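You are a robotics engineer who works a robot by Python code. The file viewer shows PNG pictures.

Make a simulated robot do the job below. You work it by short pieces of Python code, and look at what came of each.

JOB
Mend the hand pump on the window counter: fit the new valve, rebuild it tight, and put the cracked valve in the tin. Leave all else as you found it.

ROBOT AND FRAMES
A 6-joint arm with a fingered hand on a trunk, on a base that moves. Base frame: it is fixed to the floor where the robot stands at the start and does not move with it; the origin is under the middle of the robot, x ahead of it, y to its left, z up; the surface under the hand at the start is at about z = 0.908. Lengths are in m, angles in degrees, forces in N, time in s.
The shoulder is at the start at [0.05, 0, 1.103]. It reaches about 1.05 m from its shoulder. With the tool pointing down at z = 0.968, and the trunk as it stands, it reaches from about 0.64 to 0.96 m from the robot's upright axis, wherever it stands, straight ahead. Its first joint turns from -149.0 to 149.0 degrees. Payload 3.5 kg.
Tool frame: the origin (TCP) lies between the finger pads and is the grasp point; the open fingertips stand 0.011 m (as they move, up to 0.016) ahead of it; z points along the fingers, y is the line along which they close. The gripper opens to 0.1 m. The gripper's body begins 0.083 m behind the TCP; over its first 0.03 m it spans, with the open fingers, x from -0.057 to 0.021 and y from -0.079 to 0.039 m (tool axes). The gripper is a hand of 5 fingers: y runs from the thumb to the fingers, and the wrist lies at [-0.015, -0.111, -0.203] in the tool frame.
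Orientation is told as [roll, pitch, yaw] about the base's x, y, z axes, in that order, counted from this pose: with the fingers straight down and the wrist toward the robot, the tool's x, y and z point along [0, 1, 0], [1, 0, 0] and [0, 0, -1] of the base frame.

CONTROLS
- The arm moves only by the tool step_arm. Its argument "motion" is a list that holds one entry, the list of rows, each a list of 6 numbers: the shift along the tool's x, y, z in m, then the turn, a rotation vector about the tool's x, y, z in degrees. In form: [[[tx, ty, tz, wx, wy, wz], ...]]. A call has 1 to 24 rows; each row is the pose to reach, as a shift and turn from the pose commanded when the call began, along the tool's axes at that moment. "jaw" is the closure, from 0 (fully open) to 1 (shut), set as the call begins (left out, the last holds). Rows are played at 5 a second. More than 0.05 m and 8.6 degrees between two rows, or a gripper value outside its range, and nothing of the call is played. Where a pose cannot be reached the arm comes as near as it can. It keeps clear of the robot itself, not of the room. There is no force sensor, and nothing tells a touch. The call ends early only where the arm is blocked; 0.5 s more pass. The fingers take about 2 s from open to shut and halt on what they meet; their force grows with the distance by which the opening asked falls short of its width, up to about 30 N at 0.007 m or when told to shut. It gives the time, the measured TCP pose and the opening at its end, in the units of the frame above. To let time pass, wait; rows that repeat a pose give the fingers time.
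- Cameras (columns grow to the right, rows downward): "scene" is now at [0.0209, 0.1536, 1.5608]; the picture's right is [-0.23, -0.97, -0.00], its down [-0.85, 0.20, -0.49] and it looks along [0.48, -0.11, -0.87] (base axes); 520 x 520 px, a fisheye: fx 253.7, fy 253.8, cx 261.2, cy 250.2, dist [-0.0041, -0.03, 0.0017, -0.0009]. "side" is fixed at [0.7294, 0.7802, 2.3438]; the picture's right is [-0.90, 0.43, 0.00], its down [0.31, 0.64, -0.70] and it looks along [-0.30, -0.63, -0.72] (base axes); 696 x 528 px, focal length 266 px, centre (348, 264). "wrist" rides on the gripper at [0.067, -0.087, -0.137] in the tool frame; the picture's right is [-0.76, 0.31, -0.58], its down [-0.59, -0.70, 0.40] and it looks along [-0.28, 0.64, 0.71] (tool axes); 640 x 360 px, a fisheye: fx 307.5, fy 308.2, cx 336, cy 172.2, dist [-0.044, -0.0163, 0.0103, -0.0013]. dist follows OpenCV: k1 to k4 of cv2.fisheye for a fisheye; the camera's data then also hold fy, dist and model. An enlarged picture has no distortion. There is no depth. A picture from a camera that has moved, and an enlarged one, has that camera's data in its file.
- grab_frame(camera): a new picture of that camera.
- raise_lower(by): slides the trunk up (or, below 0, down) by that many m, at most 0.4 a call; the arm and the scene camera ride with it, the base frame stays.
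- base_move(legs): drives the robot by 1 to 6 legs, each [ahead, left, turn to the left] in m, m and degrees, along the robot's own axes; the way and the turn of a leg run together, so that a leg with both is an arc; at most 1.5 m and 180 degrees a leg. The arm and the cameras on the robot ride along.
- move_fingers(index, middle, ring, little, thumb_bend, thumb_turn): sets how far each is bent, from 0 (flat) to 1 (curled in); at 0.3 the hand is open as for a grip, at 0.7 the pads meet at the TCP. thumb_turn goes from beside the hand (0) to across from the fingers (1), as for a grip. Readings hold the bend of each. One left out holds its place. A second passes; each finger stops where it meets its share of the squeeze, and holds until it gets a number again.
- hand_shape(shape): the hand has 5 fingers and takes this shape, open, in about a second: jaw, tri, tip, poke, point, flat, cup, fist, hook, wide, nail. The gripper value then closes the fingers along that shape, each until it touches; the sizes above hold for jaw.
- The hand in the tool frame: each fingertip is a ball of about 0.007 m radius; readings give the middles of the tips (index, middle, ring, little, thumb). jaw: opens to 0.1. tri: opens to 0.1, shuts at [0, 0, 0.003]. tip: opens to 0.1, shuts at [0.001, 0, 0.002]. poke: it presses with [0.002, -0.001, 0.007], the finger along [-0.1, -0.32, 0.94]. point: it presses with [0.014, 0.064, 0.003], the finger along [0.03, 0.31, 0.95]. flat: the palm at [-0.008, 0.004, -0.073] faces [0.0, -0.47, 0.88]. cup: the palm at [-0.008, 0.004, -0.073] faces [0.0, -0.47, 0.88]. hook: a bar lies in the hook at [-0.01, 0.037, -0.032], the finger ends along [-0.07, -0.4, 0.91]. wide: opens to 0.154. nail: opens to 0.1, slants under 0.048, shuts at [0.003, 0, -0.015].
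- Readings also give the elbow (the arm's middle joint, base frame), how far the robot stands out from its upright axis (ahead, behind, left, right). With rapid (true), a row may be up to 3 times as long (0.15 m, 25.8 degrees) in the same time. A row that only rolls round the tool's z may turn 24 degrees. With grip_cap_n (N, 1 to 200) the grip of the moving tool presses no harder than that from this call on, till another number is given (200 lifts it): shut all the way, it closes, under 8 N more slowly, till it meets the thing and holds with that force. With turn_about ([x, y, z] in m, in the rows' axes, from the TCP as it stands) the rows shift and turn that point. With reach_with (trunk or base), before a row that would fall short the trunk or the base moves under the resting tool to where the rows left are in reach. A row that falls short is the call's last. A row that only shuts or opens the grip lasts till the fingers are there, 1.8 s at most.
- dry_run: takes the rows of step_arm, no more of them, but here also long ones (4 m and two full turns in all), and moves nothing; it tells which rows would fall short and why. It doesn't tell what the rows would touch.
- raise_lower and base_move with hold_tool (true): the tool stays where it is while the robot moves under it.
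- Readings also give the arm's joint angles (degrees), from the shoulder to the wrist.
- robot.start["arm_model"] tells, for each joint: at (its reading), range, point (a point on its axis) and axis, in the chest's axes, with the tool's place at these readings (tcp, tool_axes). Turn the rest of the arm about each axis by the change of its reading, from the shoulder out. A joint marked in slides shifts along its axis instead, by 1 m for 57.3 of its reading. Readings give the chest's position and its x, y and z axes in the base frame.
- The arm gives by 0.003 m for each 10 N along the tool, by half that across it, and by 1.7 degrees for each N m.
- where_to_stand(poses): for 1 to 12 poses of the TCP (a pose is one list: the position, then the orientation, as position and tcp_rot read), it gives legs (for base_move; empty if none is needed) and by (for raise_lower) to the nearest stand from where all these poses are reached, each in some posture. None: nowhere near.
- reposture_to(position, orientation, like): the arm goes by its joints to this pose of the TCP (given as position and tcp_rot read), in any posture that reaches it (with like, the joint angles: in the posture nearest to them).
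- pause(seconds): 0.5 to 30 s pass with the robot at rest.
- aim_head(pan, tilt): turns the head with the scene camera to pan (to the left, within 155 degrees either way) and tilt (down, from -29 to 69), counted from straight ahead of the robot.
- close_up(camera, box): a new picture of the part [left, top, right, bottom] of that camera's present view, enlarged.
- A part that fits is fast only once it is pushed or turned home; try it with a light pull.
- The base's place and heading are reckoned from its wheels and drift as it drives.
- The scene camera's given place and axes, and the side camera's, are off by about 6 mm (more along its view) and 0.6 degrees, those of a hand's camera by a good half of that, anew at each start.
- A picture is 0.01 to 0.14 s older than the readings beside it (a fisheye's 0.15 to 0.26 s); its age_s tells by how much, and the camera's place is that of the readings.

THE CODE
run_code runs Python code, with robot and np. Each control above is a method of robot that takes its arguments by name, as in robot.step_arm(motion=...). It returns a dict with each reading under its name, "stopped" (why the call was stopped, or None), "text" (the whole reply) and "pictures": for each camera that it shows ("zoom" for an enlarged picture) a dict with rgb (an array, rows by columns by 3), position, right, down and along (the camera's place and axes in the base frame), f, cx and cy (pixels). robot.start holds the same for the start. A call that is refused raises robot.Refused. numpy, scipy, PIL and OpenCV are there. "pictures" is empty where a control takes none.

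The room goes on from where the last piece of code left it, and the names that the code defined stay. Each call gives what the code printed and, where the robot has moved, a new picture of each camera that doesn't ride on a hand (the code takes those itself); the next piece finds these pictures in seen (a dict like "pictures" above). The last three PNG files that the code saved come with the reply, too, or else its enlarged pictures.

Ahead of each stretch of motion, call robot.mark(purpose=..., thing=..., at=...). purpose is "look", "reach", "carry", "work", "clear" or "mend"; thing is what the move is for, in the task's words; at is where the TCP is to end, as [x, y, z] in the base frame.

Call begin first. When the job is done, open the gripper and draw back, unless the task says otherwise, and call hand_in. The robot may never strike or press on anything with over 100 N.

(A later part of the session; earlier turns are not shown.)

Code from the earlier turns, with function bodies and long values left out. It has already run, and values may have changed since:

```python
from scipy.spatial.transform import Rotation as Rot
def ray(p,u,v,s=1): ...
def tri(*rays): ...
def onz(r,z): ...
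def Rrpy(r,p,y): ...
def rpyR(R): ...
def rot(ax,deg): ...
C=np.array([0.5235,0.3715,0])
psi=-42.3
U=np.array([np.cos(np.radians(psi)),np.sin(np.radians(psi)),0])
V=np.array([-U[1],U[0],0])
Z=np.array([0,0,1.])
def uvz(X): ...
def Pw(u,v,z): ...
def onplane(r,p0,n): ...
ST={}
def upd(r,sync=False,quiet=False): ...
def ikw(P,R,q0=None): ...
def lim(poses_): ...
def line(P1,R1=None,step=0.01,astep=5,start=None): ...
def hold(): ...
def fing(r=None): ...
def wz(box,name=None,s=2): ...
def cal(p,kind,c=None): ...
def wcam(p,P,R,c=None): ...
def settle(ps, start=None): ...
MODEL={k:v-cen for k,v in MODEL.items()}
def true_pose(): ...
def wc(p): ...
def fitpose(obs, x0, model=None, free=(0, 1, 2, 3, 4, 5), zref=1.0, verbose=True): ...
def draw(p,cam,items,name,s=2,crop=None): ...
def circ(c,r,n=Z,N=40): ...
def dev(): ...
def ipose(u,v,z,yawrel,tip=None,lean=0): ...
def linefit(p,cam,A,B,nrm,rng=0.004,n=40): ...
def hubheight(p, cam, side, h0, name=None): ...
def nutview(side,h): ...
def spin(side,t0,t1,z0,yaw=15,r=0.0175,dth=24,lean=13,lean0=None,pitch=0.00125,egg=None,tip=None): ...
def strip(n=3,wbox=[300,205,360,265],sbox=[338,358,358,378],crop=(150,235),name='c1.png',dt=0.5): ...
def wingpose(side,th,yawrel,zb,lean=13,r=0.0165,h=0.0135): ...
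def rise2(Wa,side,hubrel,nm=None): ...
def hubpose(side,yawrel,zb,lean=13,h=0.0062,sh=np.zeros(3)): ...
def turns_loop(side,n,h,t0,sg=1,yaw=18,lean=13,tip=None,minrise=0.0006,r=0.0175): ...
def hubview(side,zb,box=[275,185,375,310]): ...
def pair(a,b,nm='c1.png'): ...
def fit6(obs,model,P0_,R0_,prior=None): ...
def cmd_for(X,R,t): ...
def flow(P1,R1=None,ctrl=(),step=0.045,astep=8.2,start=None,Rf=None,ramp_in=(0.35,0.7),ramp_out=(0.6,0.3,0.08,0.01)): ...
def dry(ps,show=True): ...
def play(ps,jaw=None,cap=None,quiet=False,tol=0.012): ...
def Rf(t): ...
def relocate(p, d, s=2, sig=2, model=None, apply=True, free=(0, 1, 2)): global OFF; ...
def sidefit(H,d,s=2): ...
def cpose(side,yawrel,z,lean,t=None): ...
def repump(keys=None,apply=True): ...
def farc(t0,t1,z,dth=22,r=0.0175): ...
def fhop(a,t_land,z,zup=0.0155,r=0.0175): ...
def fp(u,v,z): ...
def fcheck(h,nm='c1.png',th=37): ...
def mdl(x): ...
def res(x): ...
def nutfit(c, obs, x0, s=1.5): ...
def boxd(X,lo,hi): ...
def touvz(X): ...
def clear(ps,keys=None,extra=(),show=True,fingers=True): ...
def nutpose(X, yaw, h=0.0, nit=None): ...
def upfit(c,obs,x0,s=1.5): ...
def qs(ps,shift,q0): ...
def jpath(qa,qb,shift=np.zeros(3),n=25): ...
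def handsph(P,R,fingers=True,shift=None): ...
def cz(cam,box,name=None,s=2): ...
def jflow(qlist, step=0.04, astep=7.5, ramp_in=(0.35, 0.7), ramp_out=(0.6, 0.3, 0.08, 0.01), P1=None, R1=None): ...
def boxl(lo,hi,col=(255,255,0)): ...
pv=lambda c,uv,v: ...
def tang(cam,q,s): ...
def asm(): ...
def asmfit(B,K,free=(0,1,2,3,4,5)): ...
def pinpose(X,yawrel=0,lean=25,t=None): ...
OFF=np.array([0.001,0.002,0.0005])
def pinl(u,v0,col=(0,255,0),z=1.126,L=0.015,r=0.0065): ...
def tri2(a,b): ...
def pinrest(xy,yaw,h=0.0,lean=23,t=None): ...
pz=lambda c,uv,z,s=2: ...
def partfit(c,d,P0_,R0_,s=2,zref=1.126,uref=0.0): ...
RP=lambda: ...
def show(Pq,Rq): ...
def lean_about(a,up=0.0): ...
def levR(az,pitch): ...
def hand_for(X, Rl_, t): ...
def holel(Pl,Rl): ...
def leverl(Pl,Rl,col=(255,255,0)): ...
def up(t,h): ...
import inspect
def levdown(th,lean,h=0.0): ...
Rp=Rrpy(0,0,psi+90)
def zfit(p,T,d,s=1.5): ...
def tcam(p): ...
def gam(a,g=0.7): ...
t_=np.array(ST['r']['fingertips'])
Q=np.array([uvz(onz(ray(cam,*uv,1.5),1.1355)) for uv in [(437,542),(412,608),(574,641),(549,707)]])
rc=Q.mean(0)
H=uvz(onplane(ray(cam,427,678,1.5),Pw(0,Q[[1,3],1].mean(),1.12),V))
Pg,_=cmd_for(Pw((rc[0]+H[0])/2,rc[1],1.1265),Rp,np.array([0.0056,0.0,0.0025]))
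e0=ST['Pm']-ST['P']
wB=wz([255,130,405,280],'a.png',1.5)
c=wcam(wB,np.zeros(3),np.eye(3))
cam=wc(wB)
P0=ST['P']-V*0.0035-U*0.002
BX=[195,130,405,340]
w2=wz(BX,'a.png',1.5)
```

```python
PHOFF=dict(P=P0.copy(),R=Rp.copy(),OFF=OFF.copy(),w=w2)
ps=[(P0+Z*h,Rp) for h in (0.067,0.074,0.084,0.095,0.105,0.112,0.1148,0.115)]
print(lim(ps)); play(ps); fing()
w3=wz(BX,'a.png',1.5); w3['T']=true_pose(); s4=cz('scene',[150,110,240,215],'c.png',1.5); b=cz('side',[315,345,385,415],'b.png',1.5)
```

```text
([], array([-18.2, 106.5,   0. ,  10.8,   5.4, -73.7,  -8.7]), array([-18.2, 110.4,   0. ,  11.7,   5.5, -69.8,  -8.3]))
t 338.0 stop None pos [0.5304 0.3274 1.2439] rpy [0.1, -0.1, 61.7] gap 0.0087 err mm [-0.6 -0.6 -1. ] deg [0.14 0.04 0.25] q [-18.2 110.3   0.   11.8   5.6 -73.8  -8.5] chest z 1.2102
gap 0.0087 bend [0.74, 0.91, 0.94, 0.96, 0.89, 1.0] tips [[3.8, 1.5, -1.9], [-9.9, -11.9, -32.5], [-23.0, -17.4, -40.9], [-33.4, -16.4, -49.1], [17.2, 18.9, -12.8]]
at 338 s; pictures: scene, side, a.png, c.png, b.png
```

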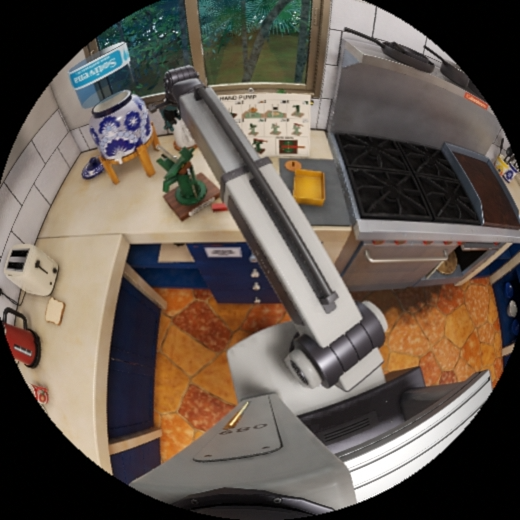

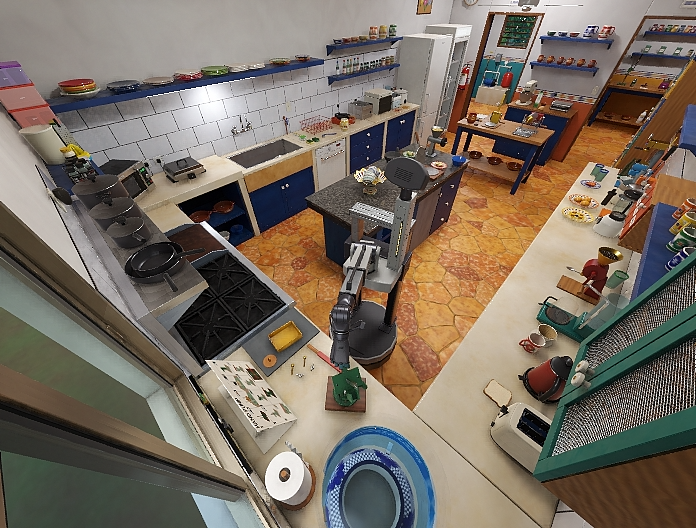

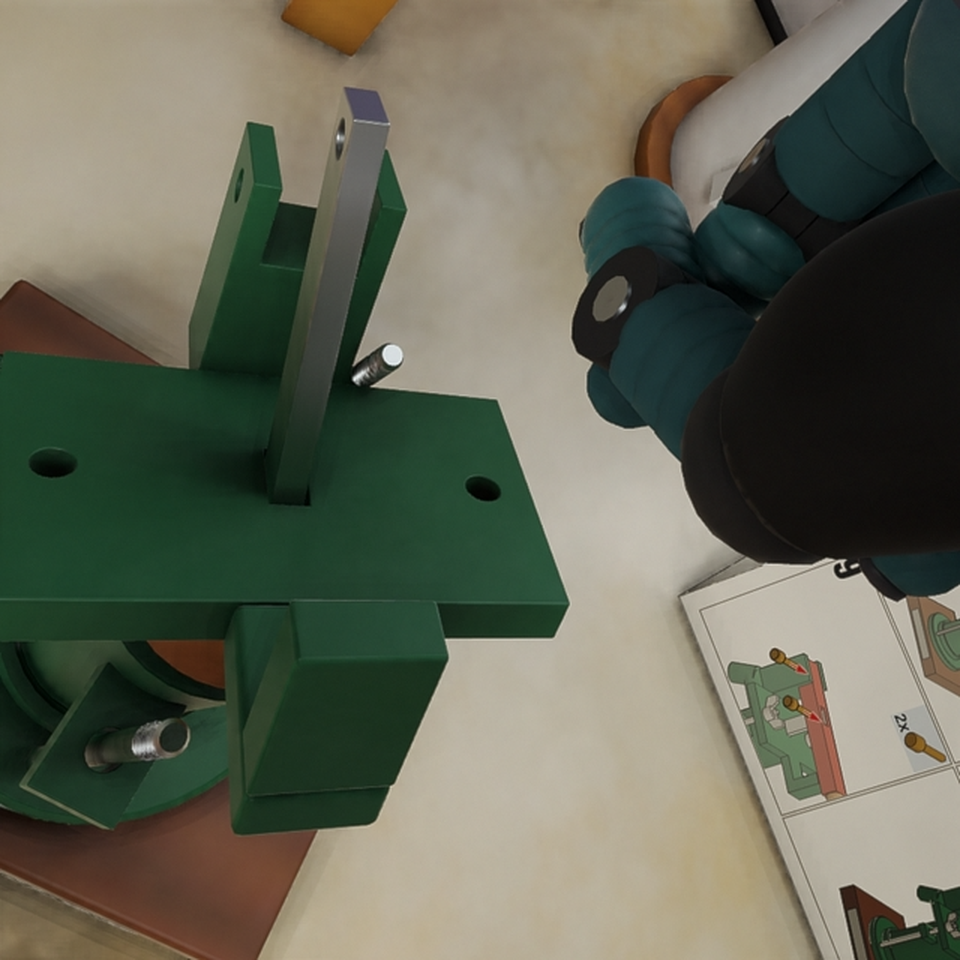

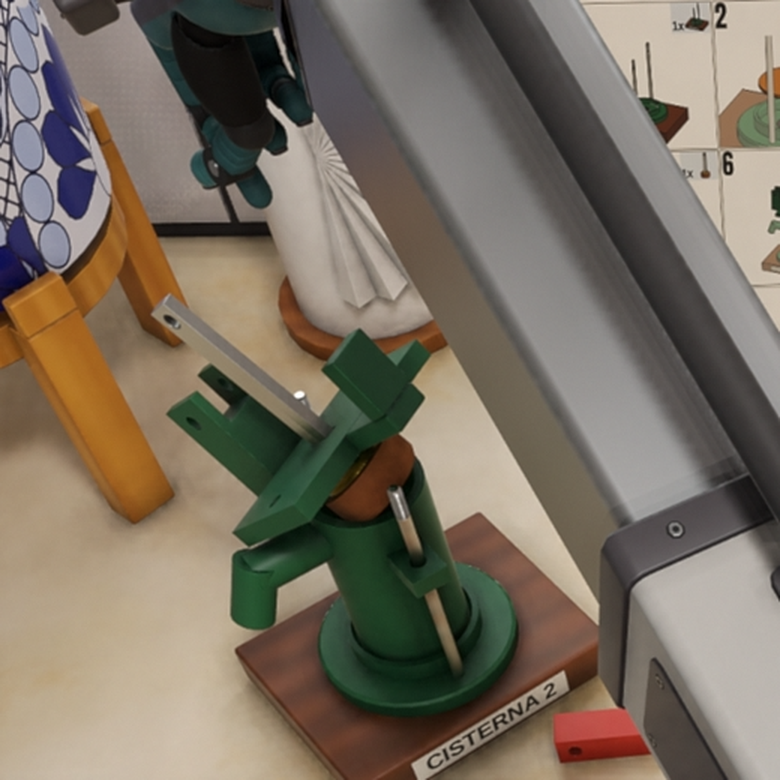

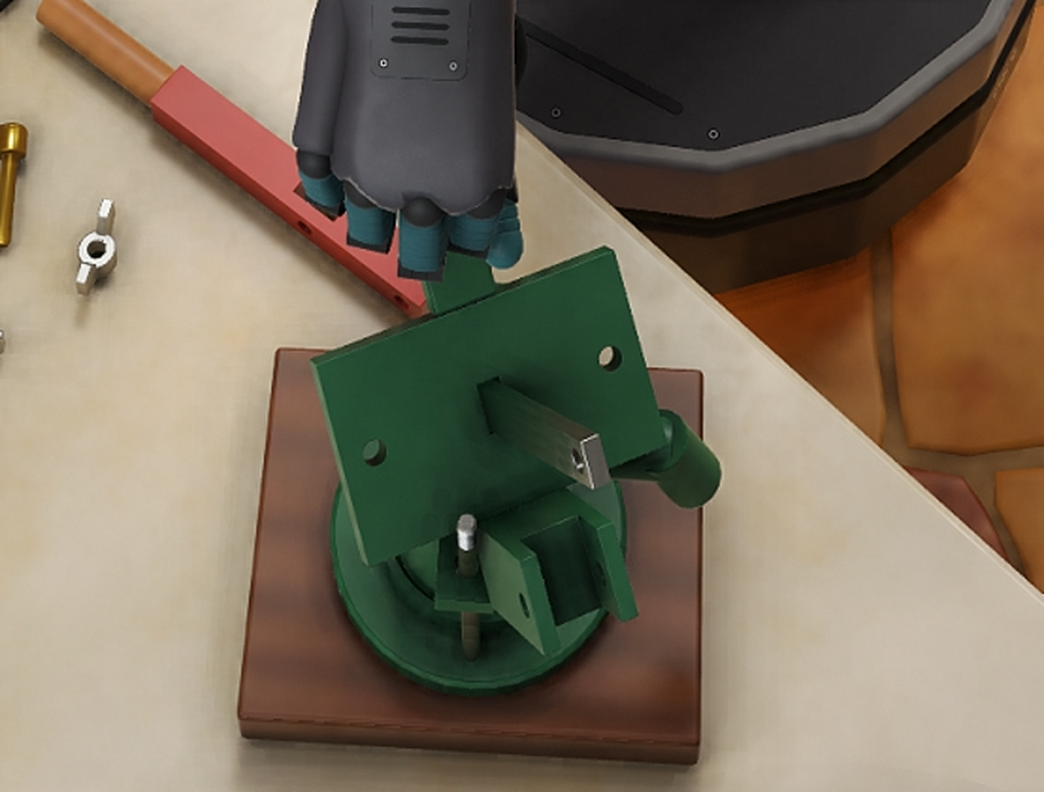

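```python
w4=wz([165,100,405,340],'a.png',1.5); w4['T']=true_pose(); s5=cz('scene',[150,110,240,215],'c.png',1.5); b5=cz('side',[315,345,385,415],'b.png',1.5)
```

```text
at 338 s; pictures: a.png, c.png, b.png
```

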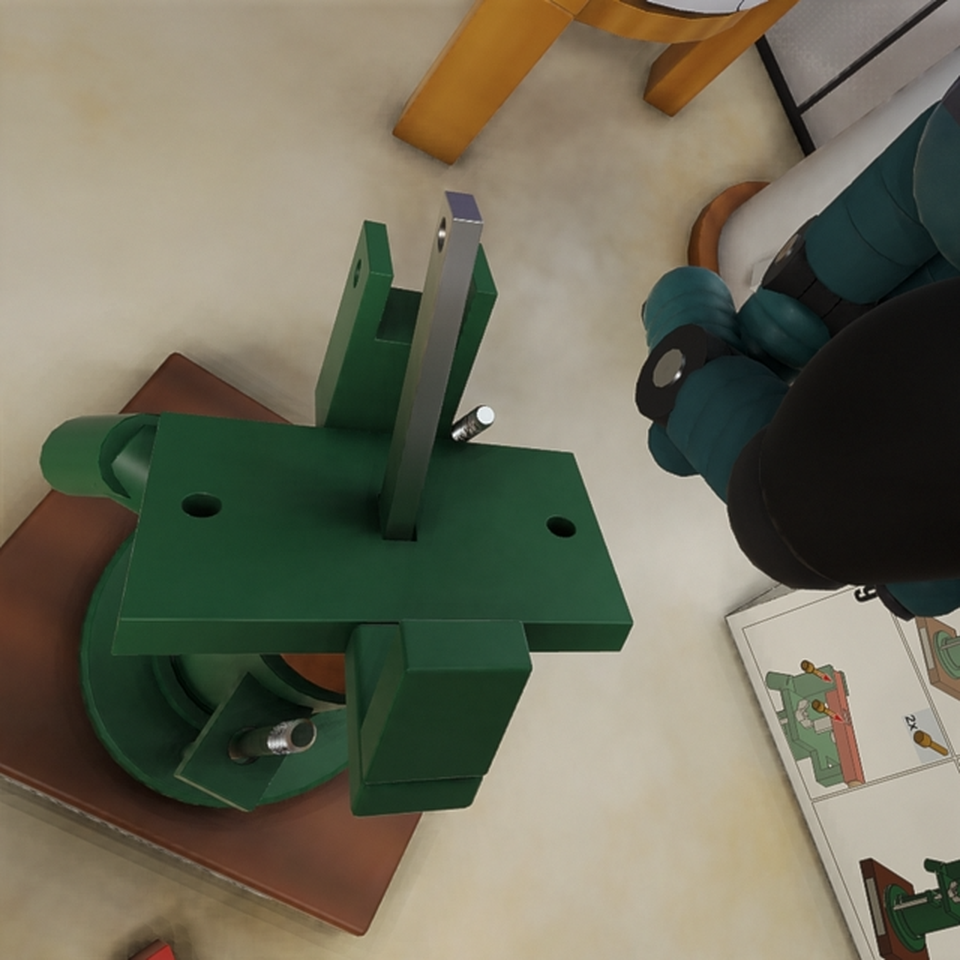

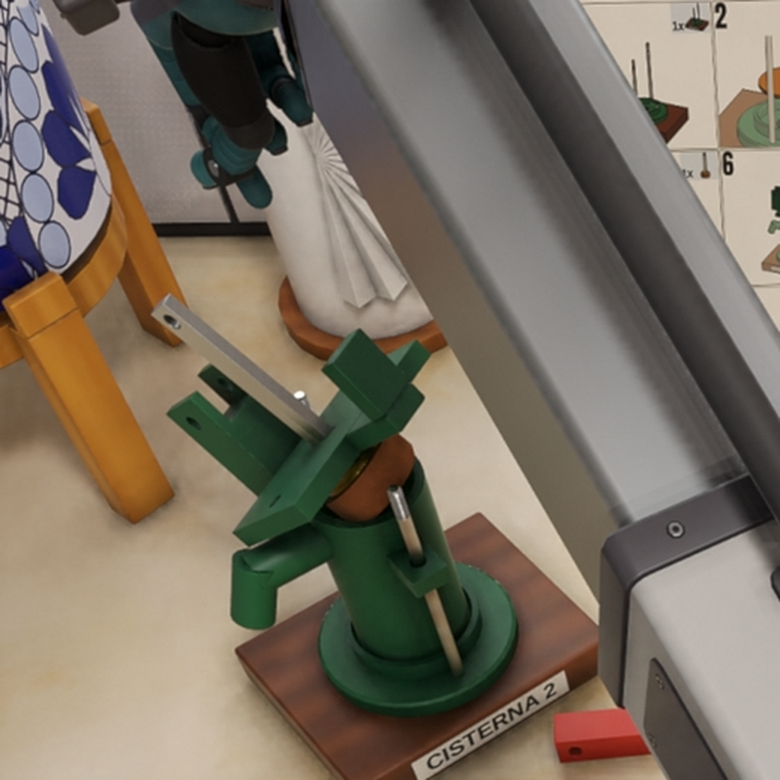

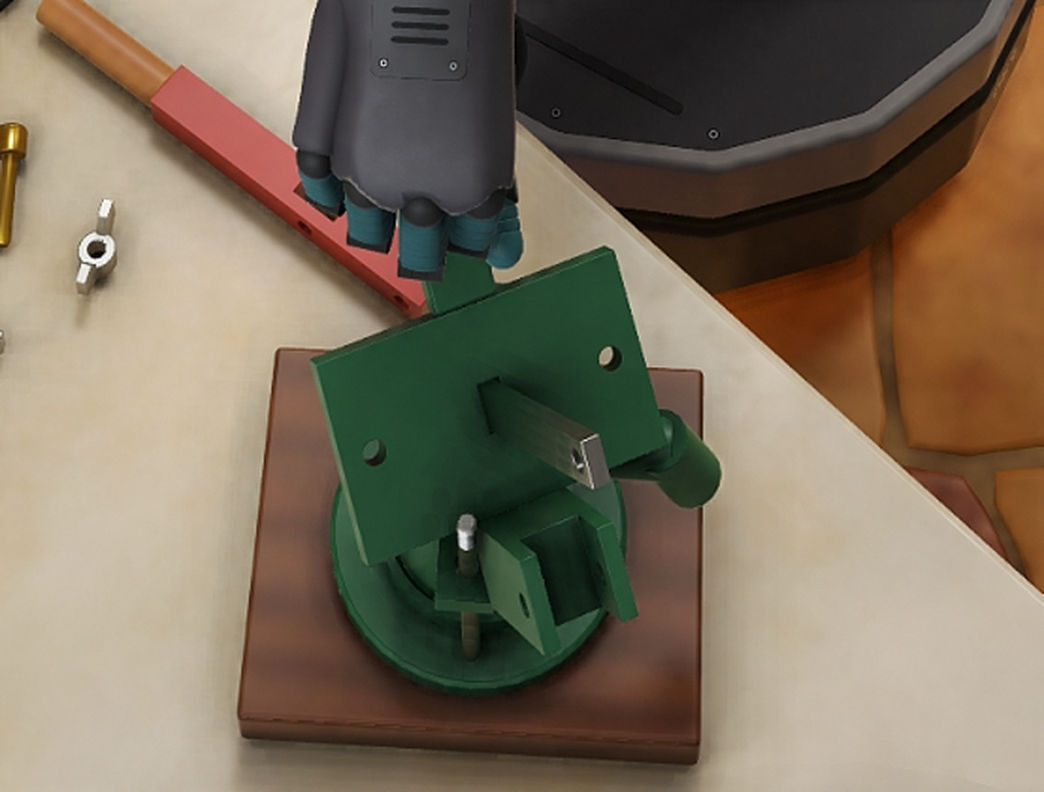

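```python
HM={k:MODEL[k]-[0,0,1.0798] for k in MODEL if k[:2] in('pl','fk')}
HM.update({'hole_n':np.array([0,-0.0516,0]),'hole_f':np.array([0,0.0516,0]),'plb_hf':np.array([0.0395,0.0655,-0.0113]),'plb_pf':np.array([-0.0395,0.0655,-0.0113])})
relocate(w4,{'rodf':(486,415),'rodn':(303,733),'base_pf':(176,352),'base_hn':(367,936)},s=1.5,apply=False)
dW={'pl_pn':(160,414),'pl_pf':(572,453),'pl_hf':(633,622),'pl_hn':(120,618),'hole_n':(201,505),'hole_f':(561,527),'plb_hf':(620,651),'plb_hn':(112,655),'fk_pn':(365,221),'fk_pni':(385,222),'fk_hn':(370,276),'fk_hni':(393,276),'fk_hf':(497,292)}
dS={'pl_hf':(312,361),'pl_hn':(608,248),'pl_pf':(366,566),'pl_pn':(665,447),'hole_f':(374,452),'hole_n':(609,358)}
cw=wc(w4); cs=cal(b5,'side')
Ph,Rh=fit6([(cw,dW,1.5,2),(cs,dS,1.5,2)],HM,Pw(0,0.01,1.1),RP()@rot([0,0,1],-70)@rot([0,1,0],-25)); show(Ph,Rh)
print('head axes in pump frame\n',(RP().T@Rh).round(3), 'tilt',np.degrees(np.arccos(Rh[2,2])))
RM={'a':np.array([-0.0088,-0.0036,0]),'b':np.array([-0.0088,0.0036,0]),'c':np.array([0.0088,0.0036,0]),'d':np.array([0.0088,-0.0036,0])}
tops=[tri([ray(cw,*a,1.5),ray(cs,*b,1.5)]) for a,b in [((445,191),(609,483)),((472,192),(592,489)),((482,221),(581,437)),((454,220),(598,433))]]
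print(tops)
print('loaded  '); fitpose([(wc(w2),{'rodf':(479,300),'rodn':(243,735),'base_pf':(48,231)},1.5,2)],[C[0],C[1],0,0,0,psi],free=(0,1,2))
print('empty'); fitpose([(wc(w3),{'rodf':(393,355),'rodn':(174,736),'base_pf':(21,279)},1.5,2)],[C[0],C[1],0,0,0,psi],free=(0,1,2))
```

```text
pose [  0.5312   0.3384   0.002    0.       0.     -28.5496] rms 0.84 max 1.5
seen shift u,v,z mm [1.1 1.2 2. ]
rms 1.15
uvz [  -7.3    8.3 1103.1] rot about u,v,z [-16.09 -35.68 -63.23]
head axes in pump frame
 [[ 0.304  0.895 -0.328]
 [-0.743  0.438  0.506]
 [ 0.596  0.09   0.798]] tilt 37.0938300282813
Traceback (most recent call last):
  File "code191", line 10, in <module>
    tops=[tri([ray(cw,*a,1.5),ray(cs,*b,1.5)]) for a,b in [((445,191),(609,483)),((472,192),(592,489)),((482,221),(581,437)),((454,220),(598,433))]]
          ~~~^^^^^^^^^^^^^^^^^^^^^^^^^^^^^^^^^
  File "code4", line 32, in tri
    M=np.eye(3)-np.outer(d,d);A+=M;b+=M@o
      ~~~~~~~~~^~~~~~~~~~~~~~
ValueError: operands could not be broadcast together with shapes (3,3) (6,6)
at 338 s; pictures: none, as the robot has not moved
```

```python
tops=[tri(ray(cw,*a,1.5),ray(cs,*b,1.5)) for a,b in [((445,191),(609,483)),((472,192),(592,489)),((482,221),(581,437)),((454,220),(598,433))]]
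print(tops)
tp_=np.array([t[0] if isinstance(t,tuple) else t for t in tops]); print(((tp_-Ph)@Rh*1000).round(1))
print('loaded  '); fitpose([(wc(w2),{'rodf':(479,300),'rodn':(243,735),'base_pf':(48,231)},1.5,2)],[C[0],C[1],0,0,0,psi],free=(0,1,2))
print('empty'); fitpose([(wc(w3),{'rodf':(393,355),'rodn':(174,736),'base_pf':(21,279)},1.5,2)],[C[0],C[1],0,0,0,psi],free=(0,1,2))
s6=cz('scene',[168,150,208,190],'c.png',1.5)
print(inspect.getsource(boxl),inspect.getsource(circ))
```

```text
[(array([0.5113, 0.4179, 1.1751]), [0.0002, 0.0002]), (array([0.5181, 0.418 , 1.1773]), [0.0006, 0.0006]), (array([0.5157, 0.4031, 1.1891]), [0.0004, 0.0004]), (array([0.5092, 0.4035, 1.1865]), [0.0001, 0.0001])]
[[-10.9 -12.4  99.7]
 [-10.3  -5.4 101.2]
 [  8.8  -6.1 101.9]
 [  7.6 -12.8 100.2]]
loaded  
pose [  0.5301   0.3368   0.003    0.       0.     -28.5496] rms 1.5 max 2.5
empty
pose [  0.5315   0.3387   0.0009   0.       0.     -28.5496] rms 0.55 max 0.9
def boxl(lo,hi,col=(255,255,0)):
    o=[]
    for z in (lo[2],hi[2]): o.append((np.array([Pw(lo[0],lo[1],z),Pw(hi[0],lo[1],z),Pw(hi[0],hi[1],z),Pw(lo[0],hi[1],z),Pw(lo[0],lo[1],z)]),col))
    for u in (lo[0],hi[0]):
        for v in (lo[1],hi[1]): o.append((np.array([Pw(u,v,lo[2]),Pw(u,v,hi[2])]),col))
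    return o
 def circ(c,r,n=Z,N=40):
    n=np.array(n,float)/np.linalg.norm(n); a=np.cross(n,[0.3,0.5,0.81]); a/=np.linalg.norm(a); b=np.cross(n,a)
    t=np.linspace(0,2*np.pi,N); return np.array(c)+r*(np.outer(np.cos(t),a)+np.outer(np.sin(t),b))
at 338 s; pictures: c.png
```

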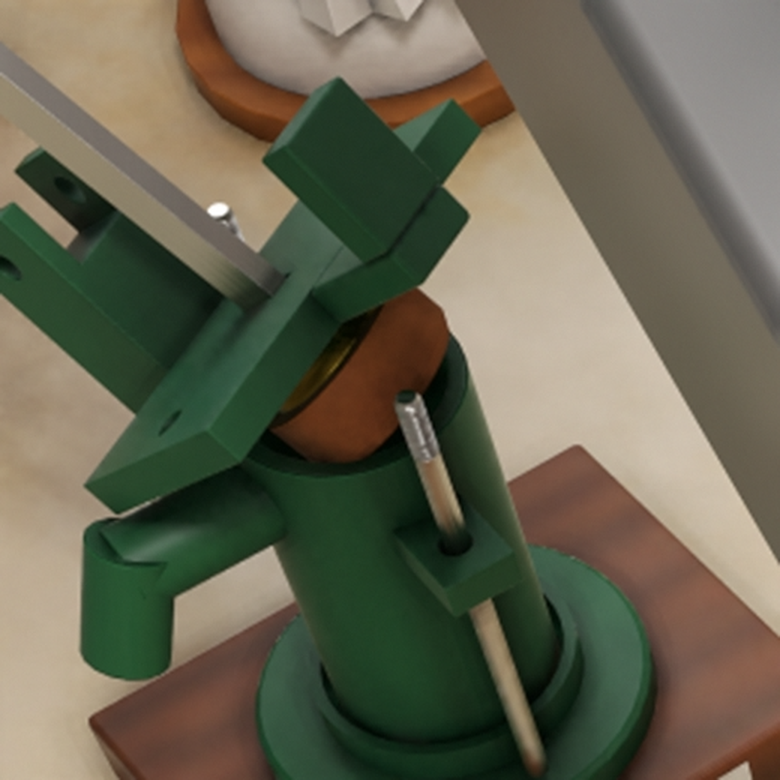

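```python
Tt=tp_.mean(0); slot=Ph+Rh@np.array([0,0,-0.0056]); a_=(Tt-slot)/np.linalg.norm(Tt-slot)
wv=(tp_[2]+tp_[3]-tp_[0]-tp_[1]); wv-=a_*(wv@a_); wv/=np.linalg.norm(wv)
wh=Rh[:,0]-a_*(Rh[:,0]@a_); wh/=np.linalg.norm(wh); print('twist of rod in slot',np.degrees(np.arccos(wv@wh)), (RP().T@wv).round(3),(RP().T@wh).round(3))
w_=(wv+2*wh); w_/=np.linalg.norm(w_); n_=np.cross(a_,w_)
def rodgrip(a,w,phi):
    n=np.cross(a,w); s,c=np.sin(np.radians(phi)),np.cos(np.radians(phi))
    return np.array([s*a-c*w,n,-c*a-s*w]).T
PHI=60; Rg=rodgrip(a_,w_,PHI); print(np.linalg.det(Rg),rpyR(Rg))
TT=np.array([0,0,0.003]); Xg=Tt-a_*0.030
Pg,_=cmd_for(Xg,Rg,TT); Ppre=Pg-Rg[:,2]*0.045
def headpts(Ph,Rh):
    L=[]
    def bx(lo,hi,n=5):
        g=np.stack(np.meshgrid(*[np.linspace(lo[i],hi[i],max(2,int((hi[i]-lo[i])/0.008)+1)) for i in range(3)]),-1).reshape(-1,3); L.append(g)
    bx([-0.0395,-0.0655,-0.0113],[0.0395,0.0655,0]); bx([-0.0748,-0.0195,-0.0113],[-0.04,0.0195,0.058]); bx([0.04,-0.012,-0.0113],[0.089,0.012,0]); bx([0.076,-0.012,0],[0.089,0.012,0.036])
    return np.concatenate(L)@Rh.T+Ph
def dclear(ps,pts,fingers=True):
    o=[]
    for P,R in ps:
        X,r=handsph(P+OFF,R,fingers); D=np.linalg.norm(X[:,None]-pts[None],axis=2).min(1)-r; o.append((round(D.min()*1000),int(D.argmin())))
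    return o
rodpts=np.array([Tt-a_*t+w_*s for t in np.linspace(0,0.1,15) for s in (-0.008,0,0.008)])
ps=flow(Ppre,Rg,ctrl=[(ST['P']+Ppre)/2+Z*0.02])
print(len(ps),lim(ps+[(Pg,Rg)])); print(dclear(ps+[(Pg,Rg)],headpts(Ph,Rh),0.03)); print(dclear(ps,rodpts,0.03))
# righting and parking
Rv=Rot.from_rotvec(np.cross(a_,Z)/np.linalg.norm(np.cross(a_,Z))*np.arccos(a_[2]))
Rup=Rv.as_matrix()@Rg; print('upright hand',rpyR(Rup)); cup=slot-a_*0.0217; print('cup',uvz(cup))
Pup=cup+Rv.as_matrix()@(Pg-cup); print(ikw(Pg,Rg).round(1),ikw(Pup,Rup).round(1))
for yaw in (-30,-20,-10,0,10):
    Rk=Rrpy(PHI,0,yaw); Pk,_=cmd_for([0.39,0.535,1.012],Rk,TT); print(yaw,ikw(Pk,Rk,ikw(Pup,Rup)).round(1)); clear([(Pk,Rk)],keys=['board','spout','barrel'])
```

```text
twist of rod in slot 1.6114228800549317 [ 0.275 -0.751  0.601] [ 0.299 -0.738  0.605]
1.0000000000000002 [22.269  -9.4096  0.0744]
12 ([], array([-30.3,  99.9,   0. ,   9.5, -35.8, -72.5,  -5.3]), array([-18.5, 110.2,   0. ,  11.6,   4.2, -62.6,  76.7]))
[(48, 20), (48, 20), (48, 20), (48, 20), (50, 20), (51, 20), (50, 14), (40, 17), (34, 17), (30, 17), (29, 17), (29, 17), (21, 18)]
[(69, 8), (68, 8), (66, 8), (63, 8), (59, 8), (55, 8), (49, 8), (42, 8), (38, 8), (35, 8), (35, 8), (35, 8)]
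upright hand [60.      0.     -3.1473]
cup [ 0.0033 -0.0048  1.0817]
[-30.3  99.9   0.   10.2 -35.8 -62.6  76.7] [-20.5  96.3   0.    3.3 -16.9 -31.2  89.3]
-30 [-47.6  81.6   0.   14.4 -67.8 -62.3 158.1]
{}
-20 [-45.5  81.2   0.   12.8 -66.7 -51.2 153. ]
{}
-10 [-42.9  81.    0.   11.6 -63.8 -39.7 146.1]
{'spout': (47, 0, 6)}
0 [-39.9  80.8   0.   10.8 -56.7 -28.4 135. ]
{'spout': (31, 0, 6)}
10 [-36.7  80.7   0.   10.5 -38.5 -18.5 113. ]
{'spout': (20, 0, 6)}
at 338 s; pictures: none, as the robot has not moved
```

```python
robot.mark(purpose='mend',thing='piston with pump head',at=Pg.round(3).tolist())
upd(robot.hand_shape(shape='tri')); fing()
play(ps,jaw=0.62); fing()
wA=wz([165,130,405,360],'a.png',1.5); wA['T']=true_pose(); b6=cz('side',[315,345,385,415],'b.png',1.5)
def rodlines(Tt,a,w,L=0.1,col=(255,255,0)):
    n=np.cross(a,w); cs_=[Tt+w*i*0.0088+n*j*0.0036 for i,j in ((1,1),(1,-1),(-1,-1),(-1,1),(1,1))]
    return [(np.array(cs_),col)]+[(np.array([c,c-a*L]),col) for c in cs_[:4]]
draw(wA,wc(wA),rodlines(Tt,a_,w_),'c.png',1.5)
```

```text
t 338.9 stop None pos [0.5304 0.3275 1.2439] rpy [0.1, -0.1, 61.7] gap 0.096 err mm [-0.6 -0.5 -1. ] deg [0.14 0.04 0.25] q [-18.2 110.3   0.   11.8   5.6 -73.7  -8.5] chest z 1.2102
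gap 0.096 bend [0.33, 0.36, 0.94, 0.96, 0.3, 1.0] tips [[7.1, 52.6, 1.3], [-8.3, 49.9, 3.4], [-23.0, -17.4, -40.9], [-33.4, -16.4, -49.1], [1.6, -50.1, 4.9]]
t 341.6 stop None pos [0.5088 0.3717 1.2028] rpy [22.2, -9.4, 0.2] gap 0.0374 err mm [-0.4  0.3 -0.5] deg [-0.07  0.01  0.11] q [-30.3 103.8   0.    9.7 -34.6 -65.8  74. ] chest z 1.2102
gap 0.0374 bend [0.55, 0.55, 0.94, 0.96, 0.56, 1.0] tips [[9.1, 25.9, 3.4], [-8.9, 25.9, 4.2], [-23.0, -17.4, -40.9], [-33.4, -16.4, -49.1], [-0.4, -27.3, 3.3]]
at 342 s; pictures: scene, side, a.png, b.png, c.png
```

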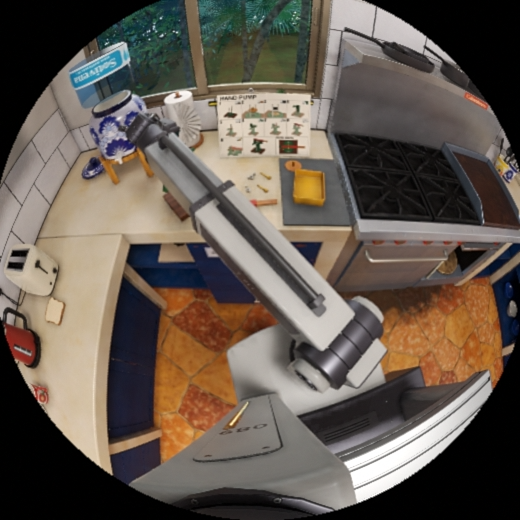

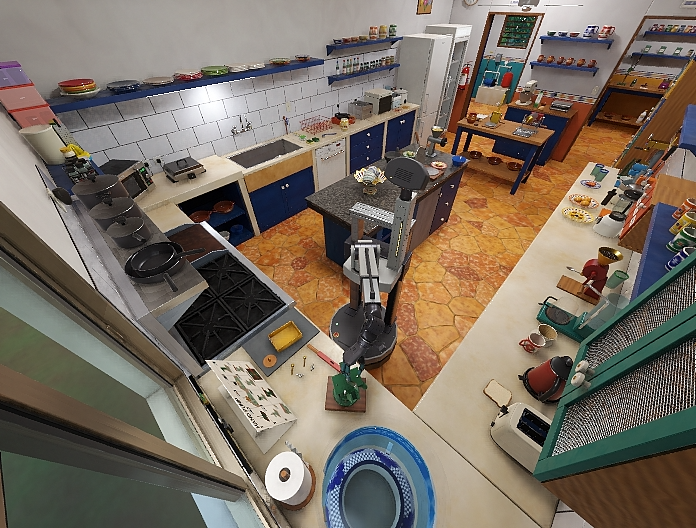

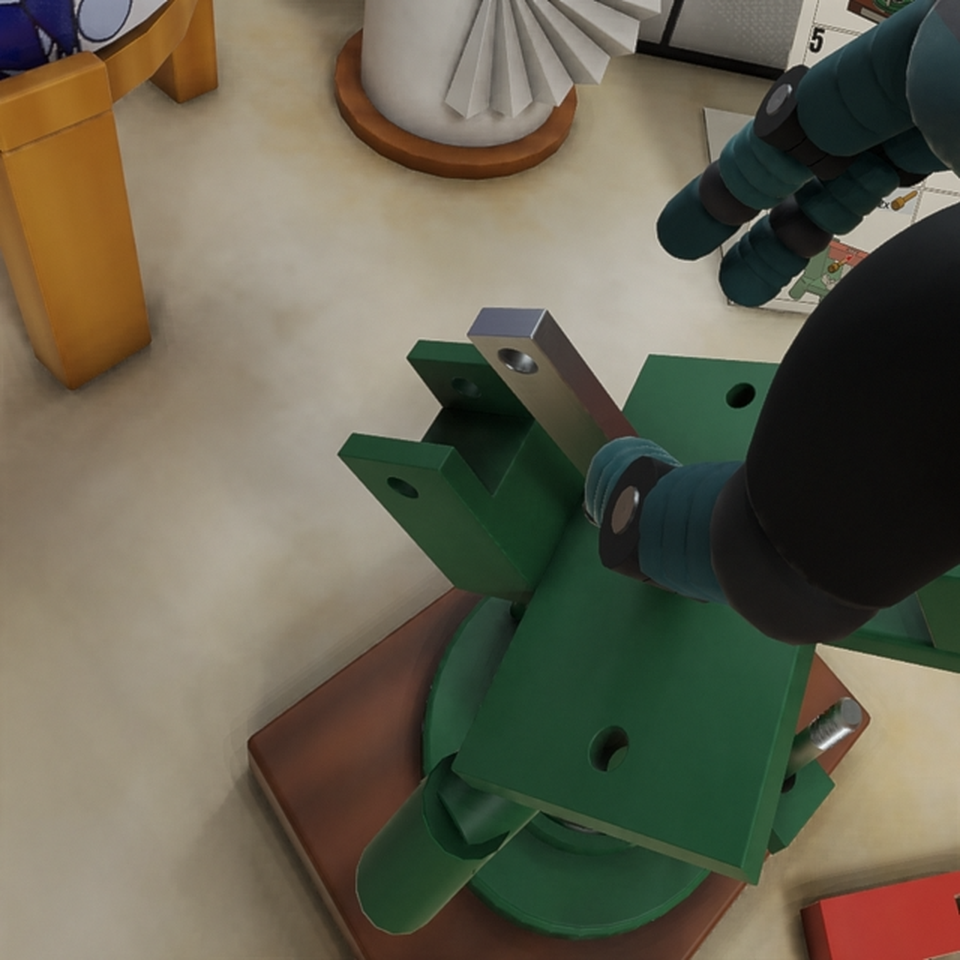

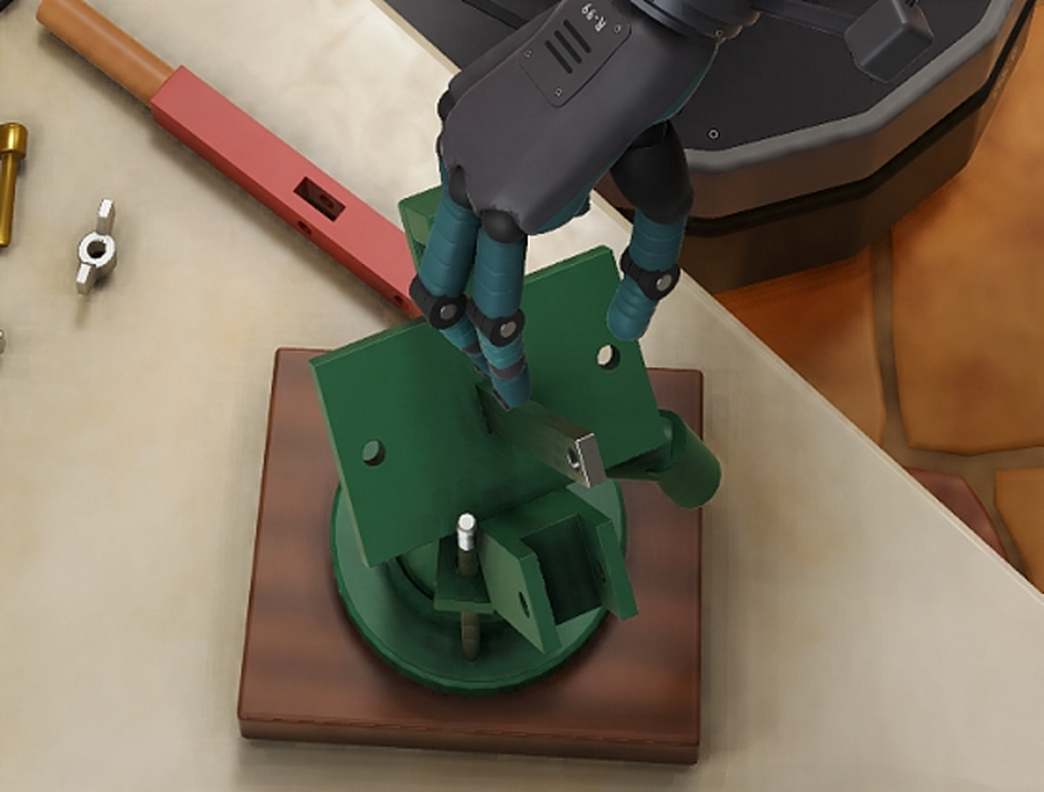

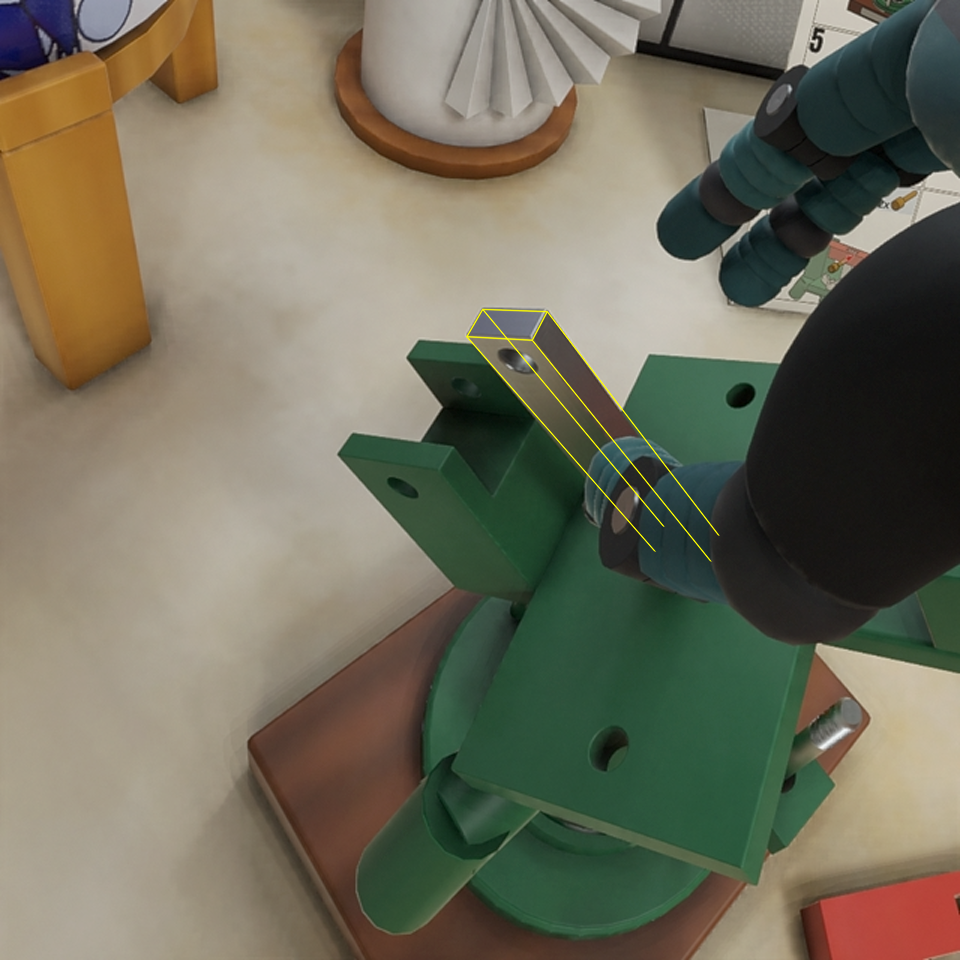

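```python
Pg2=Pg+n_*0.0005
play(flow(Pg2,Rg,step=0.014),jaw=0.76); fing(); e0=ST['Pm']-ST['P']
play(hold(),jaw=1.0,cap=18); fing()
wB=wz([235,130,405,300],'a.png',1.5); wB['T']=true_pose(); b7=cz('side',[325,360,370,405],'b.png',1.5)
draw(wB,wc(wB),rodlines(Tt,a_,w_),'a.png',1.5)
print('pushed tool xyz',(Rg.T@(ST['Pm']-ST['P']-e0)*1000).round(1))
```

```text
t 343.4 stop None pos [0.5156 0.3884 1.1617] rpy [22.1, -9.4, 0.2] gap 0.0225 err mm [-0.9 -0.  -0.5] deg [-0.17  0.01  0.1 ] q [-30.3 100.    0.   10.3 -35.7 -62.7  76.4] chest z 1.2102
gap 0.0225 bend [0.6, 0.61, 0.94, 0.96, 0.61, 1.0] tips [[8.7, 18.8, 4.1], [-8.8, 19.0, 3.3], [-23.0, -17.4, -40.9], [-33.4, -16.4, -49.1], [1.3, -20.1, 2.8]]
t 344.9 stop None pos [0.5161 0.3885 1.1614] rpy [22.1, -9.5, 0.4] gap 0.0055 err mm [-0.4  0.1 -0.8] deg [-0.17 -0.09  0.3 ] q [-30.3 100.    0.   10.3 -35.6 -62.6  76.3] chest z 1.2102
gap 0.0055 bend [0.67, 0.67, 0.95, 0.98, 0.71, 1.0] tips [[8.0, 10.8, 2.9], [-9.4, 11.1, 3.8], [-23.4, -18.6, -43.1], [-31.8, -17.3, -51.6], [-0.5, -6.8, 2.2]]
pushed tool xyz [-0.1  0.4  0.4]
at 345 s; pictures: scene, side, b.png, a.png
```

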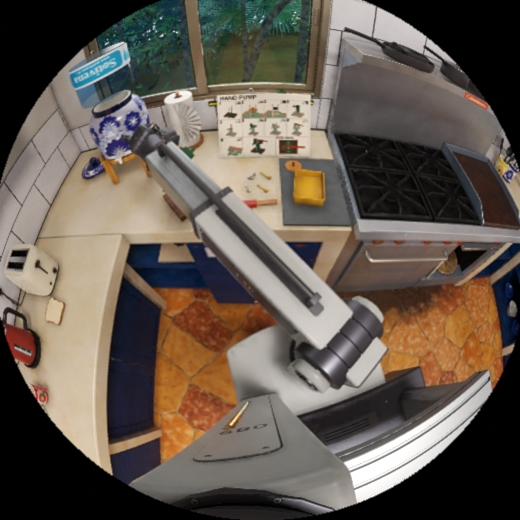

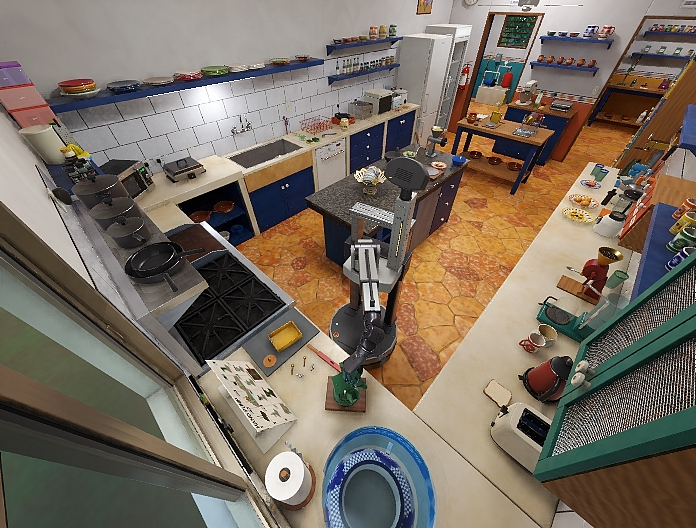

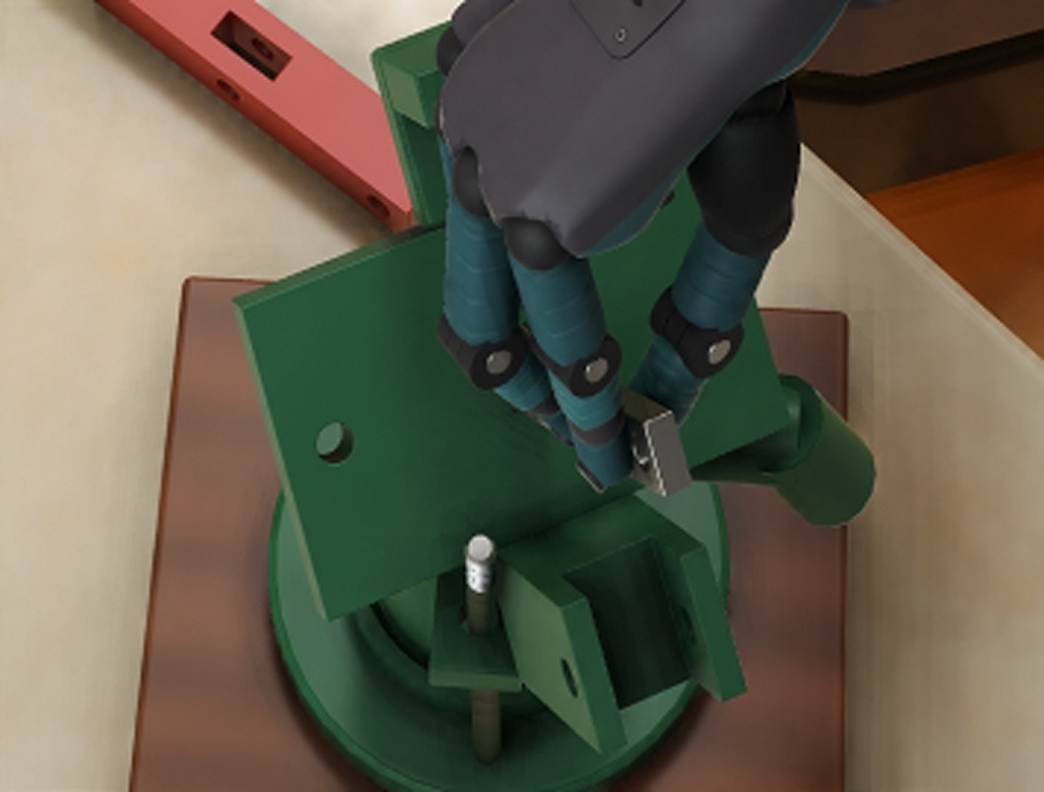

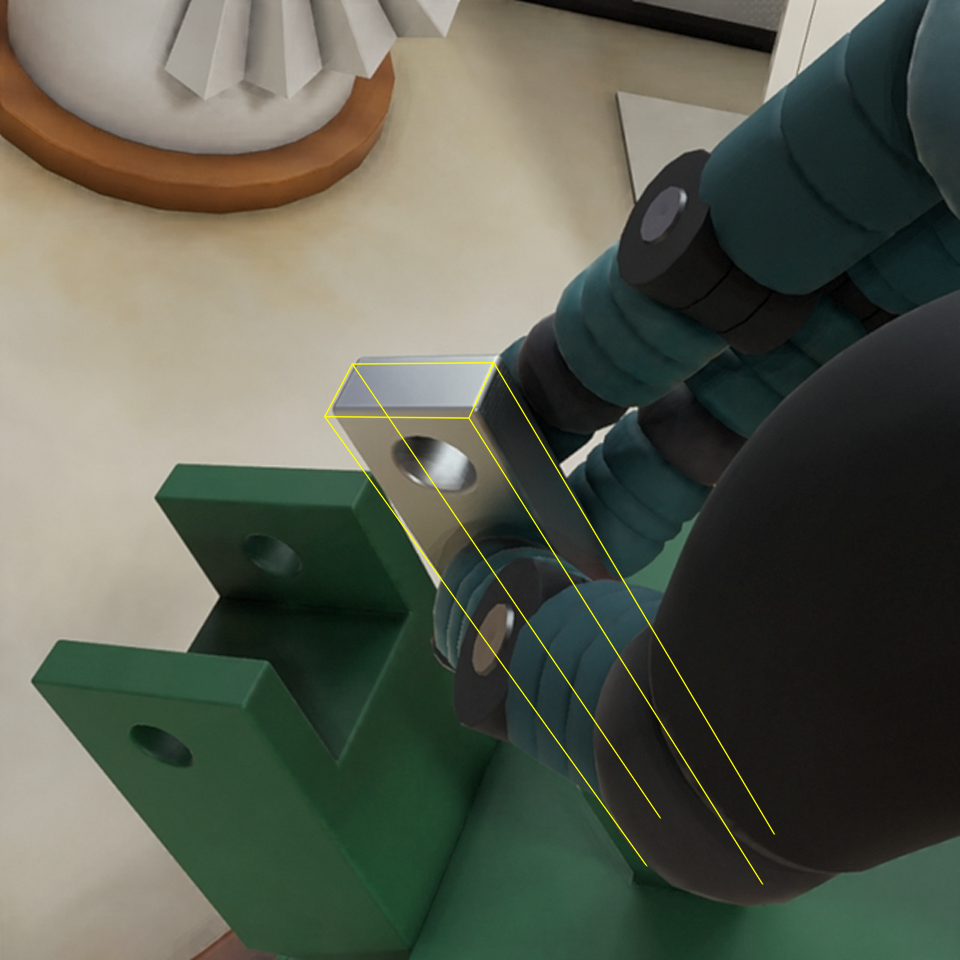

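```python
rv=Rv.as_rotvec(); Pa,Ra=ST['P'].copy(),ST['R'].copy(); cupc=cup-OFF
def right(t,h=0.0):
    M=Rot.from_rotvec(rv*t).as_matrix(); return (cupc+M@(Pa-cupc)+Z*h,M@Ra)
ps=[right(t,h) for t,h in ((0.04,0),(0.13,0),(0.26,0),(0.4,0),(0.54,0),(0.67,0.001),(0.79,0.003),(0.89,0.006),(0.96,0.011),(1,0.018),(1,0.024),(1,0.0275),(1,0.028))]
print(lim(ps)); robot.mark(purpose='mend',thing='piston with pump head',at=ps[-1][0].round(3).tolist())
play(ps); fing()
wC=wz([165,130,405,360],'a.png',1.5); wC['T']=true_pose(); b8=cz('side',[315,345,385,415],'b.png',1.5); s8=cz('scene',[150,110,240,215],'c.png',1.5)
```

```text
([], array([-29.9,  98. ,   0. ,   3.5, -35. , -61.6,  77.3]), array([-20.5, 100.1,   0. ,   9.9, -15.4, -33.2,  88.1]))
t 348.9 stop None pos [0.5299 0.3274 1.2102] rpy [60.0, -0.2, -2.7] gap 0.0029 err mm [ 0.3  0.7 -0.4] deg [-0.01 -0.2   0.45] q [-20.5  99.5   0.    3.6 -14.9 -34.   86.8] chest z 1.2093
gap 0.0029 bend [0.69, 0.7, 1.0, 1.0, 0.7, 1.0] tips [[7.9, 9.1, 3.0], [-11.5, 7.9, 3.6], [-22.1, -20.2, -54.8], [-32.4, -17.2, -63.2], [-0.5, -7.6, 2.7]]
at 349 s; pictures: scene, side, a.png, b.png, c.png
```

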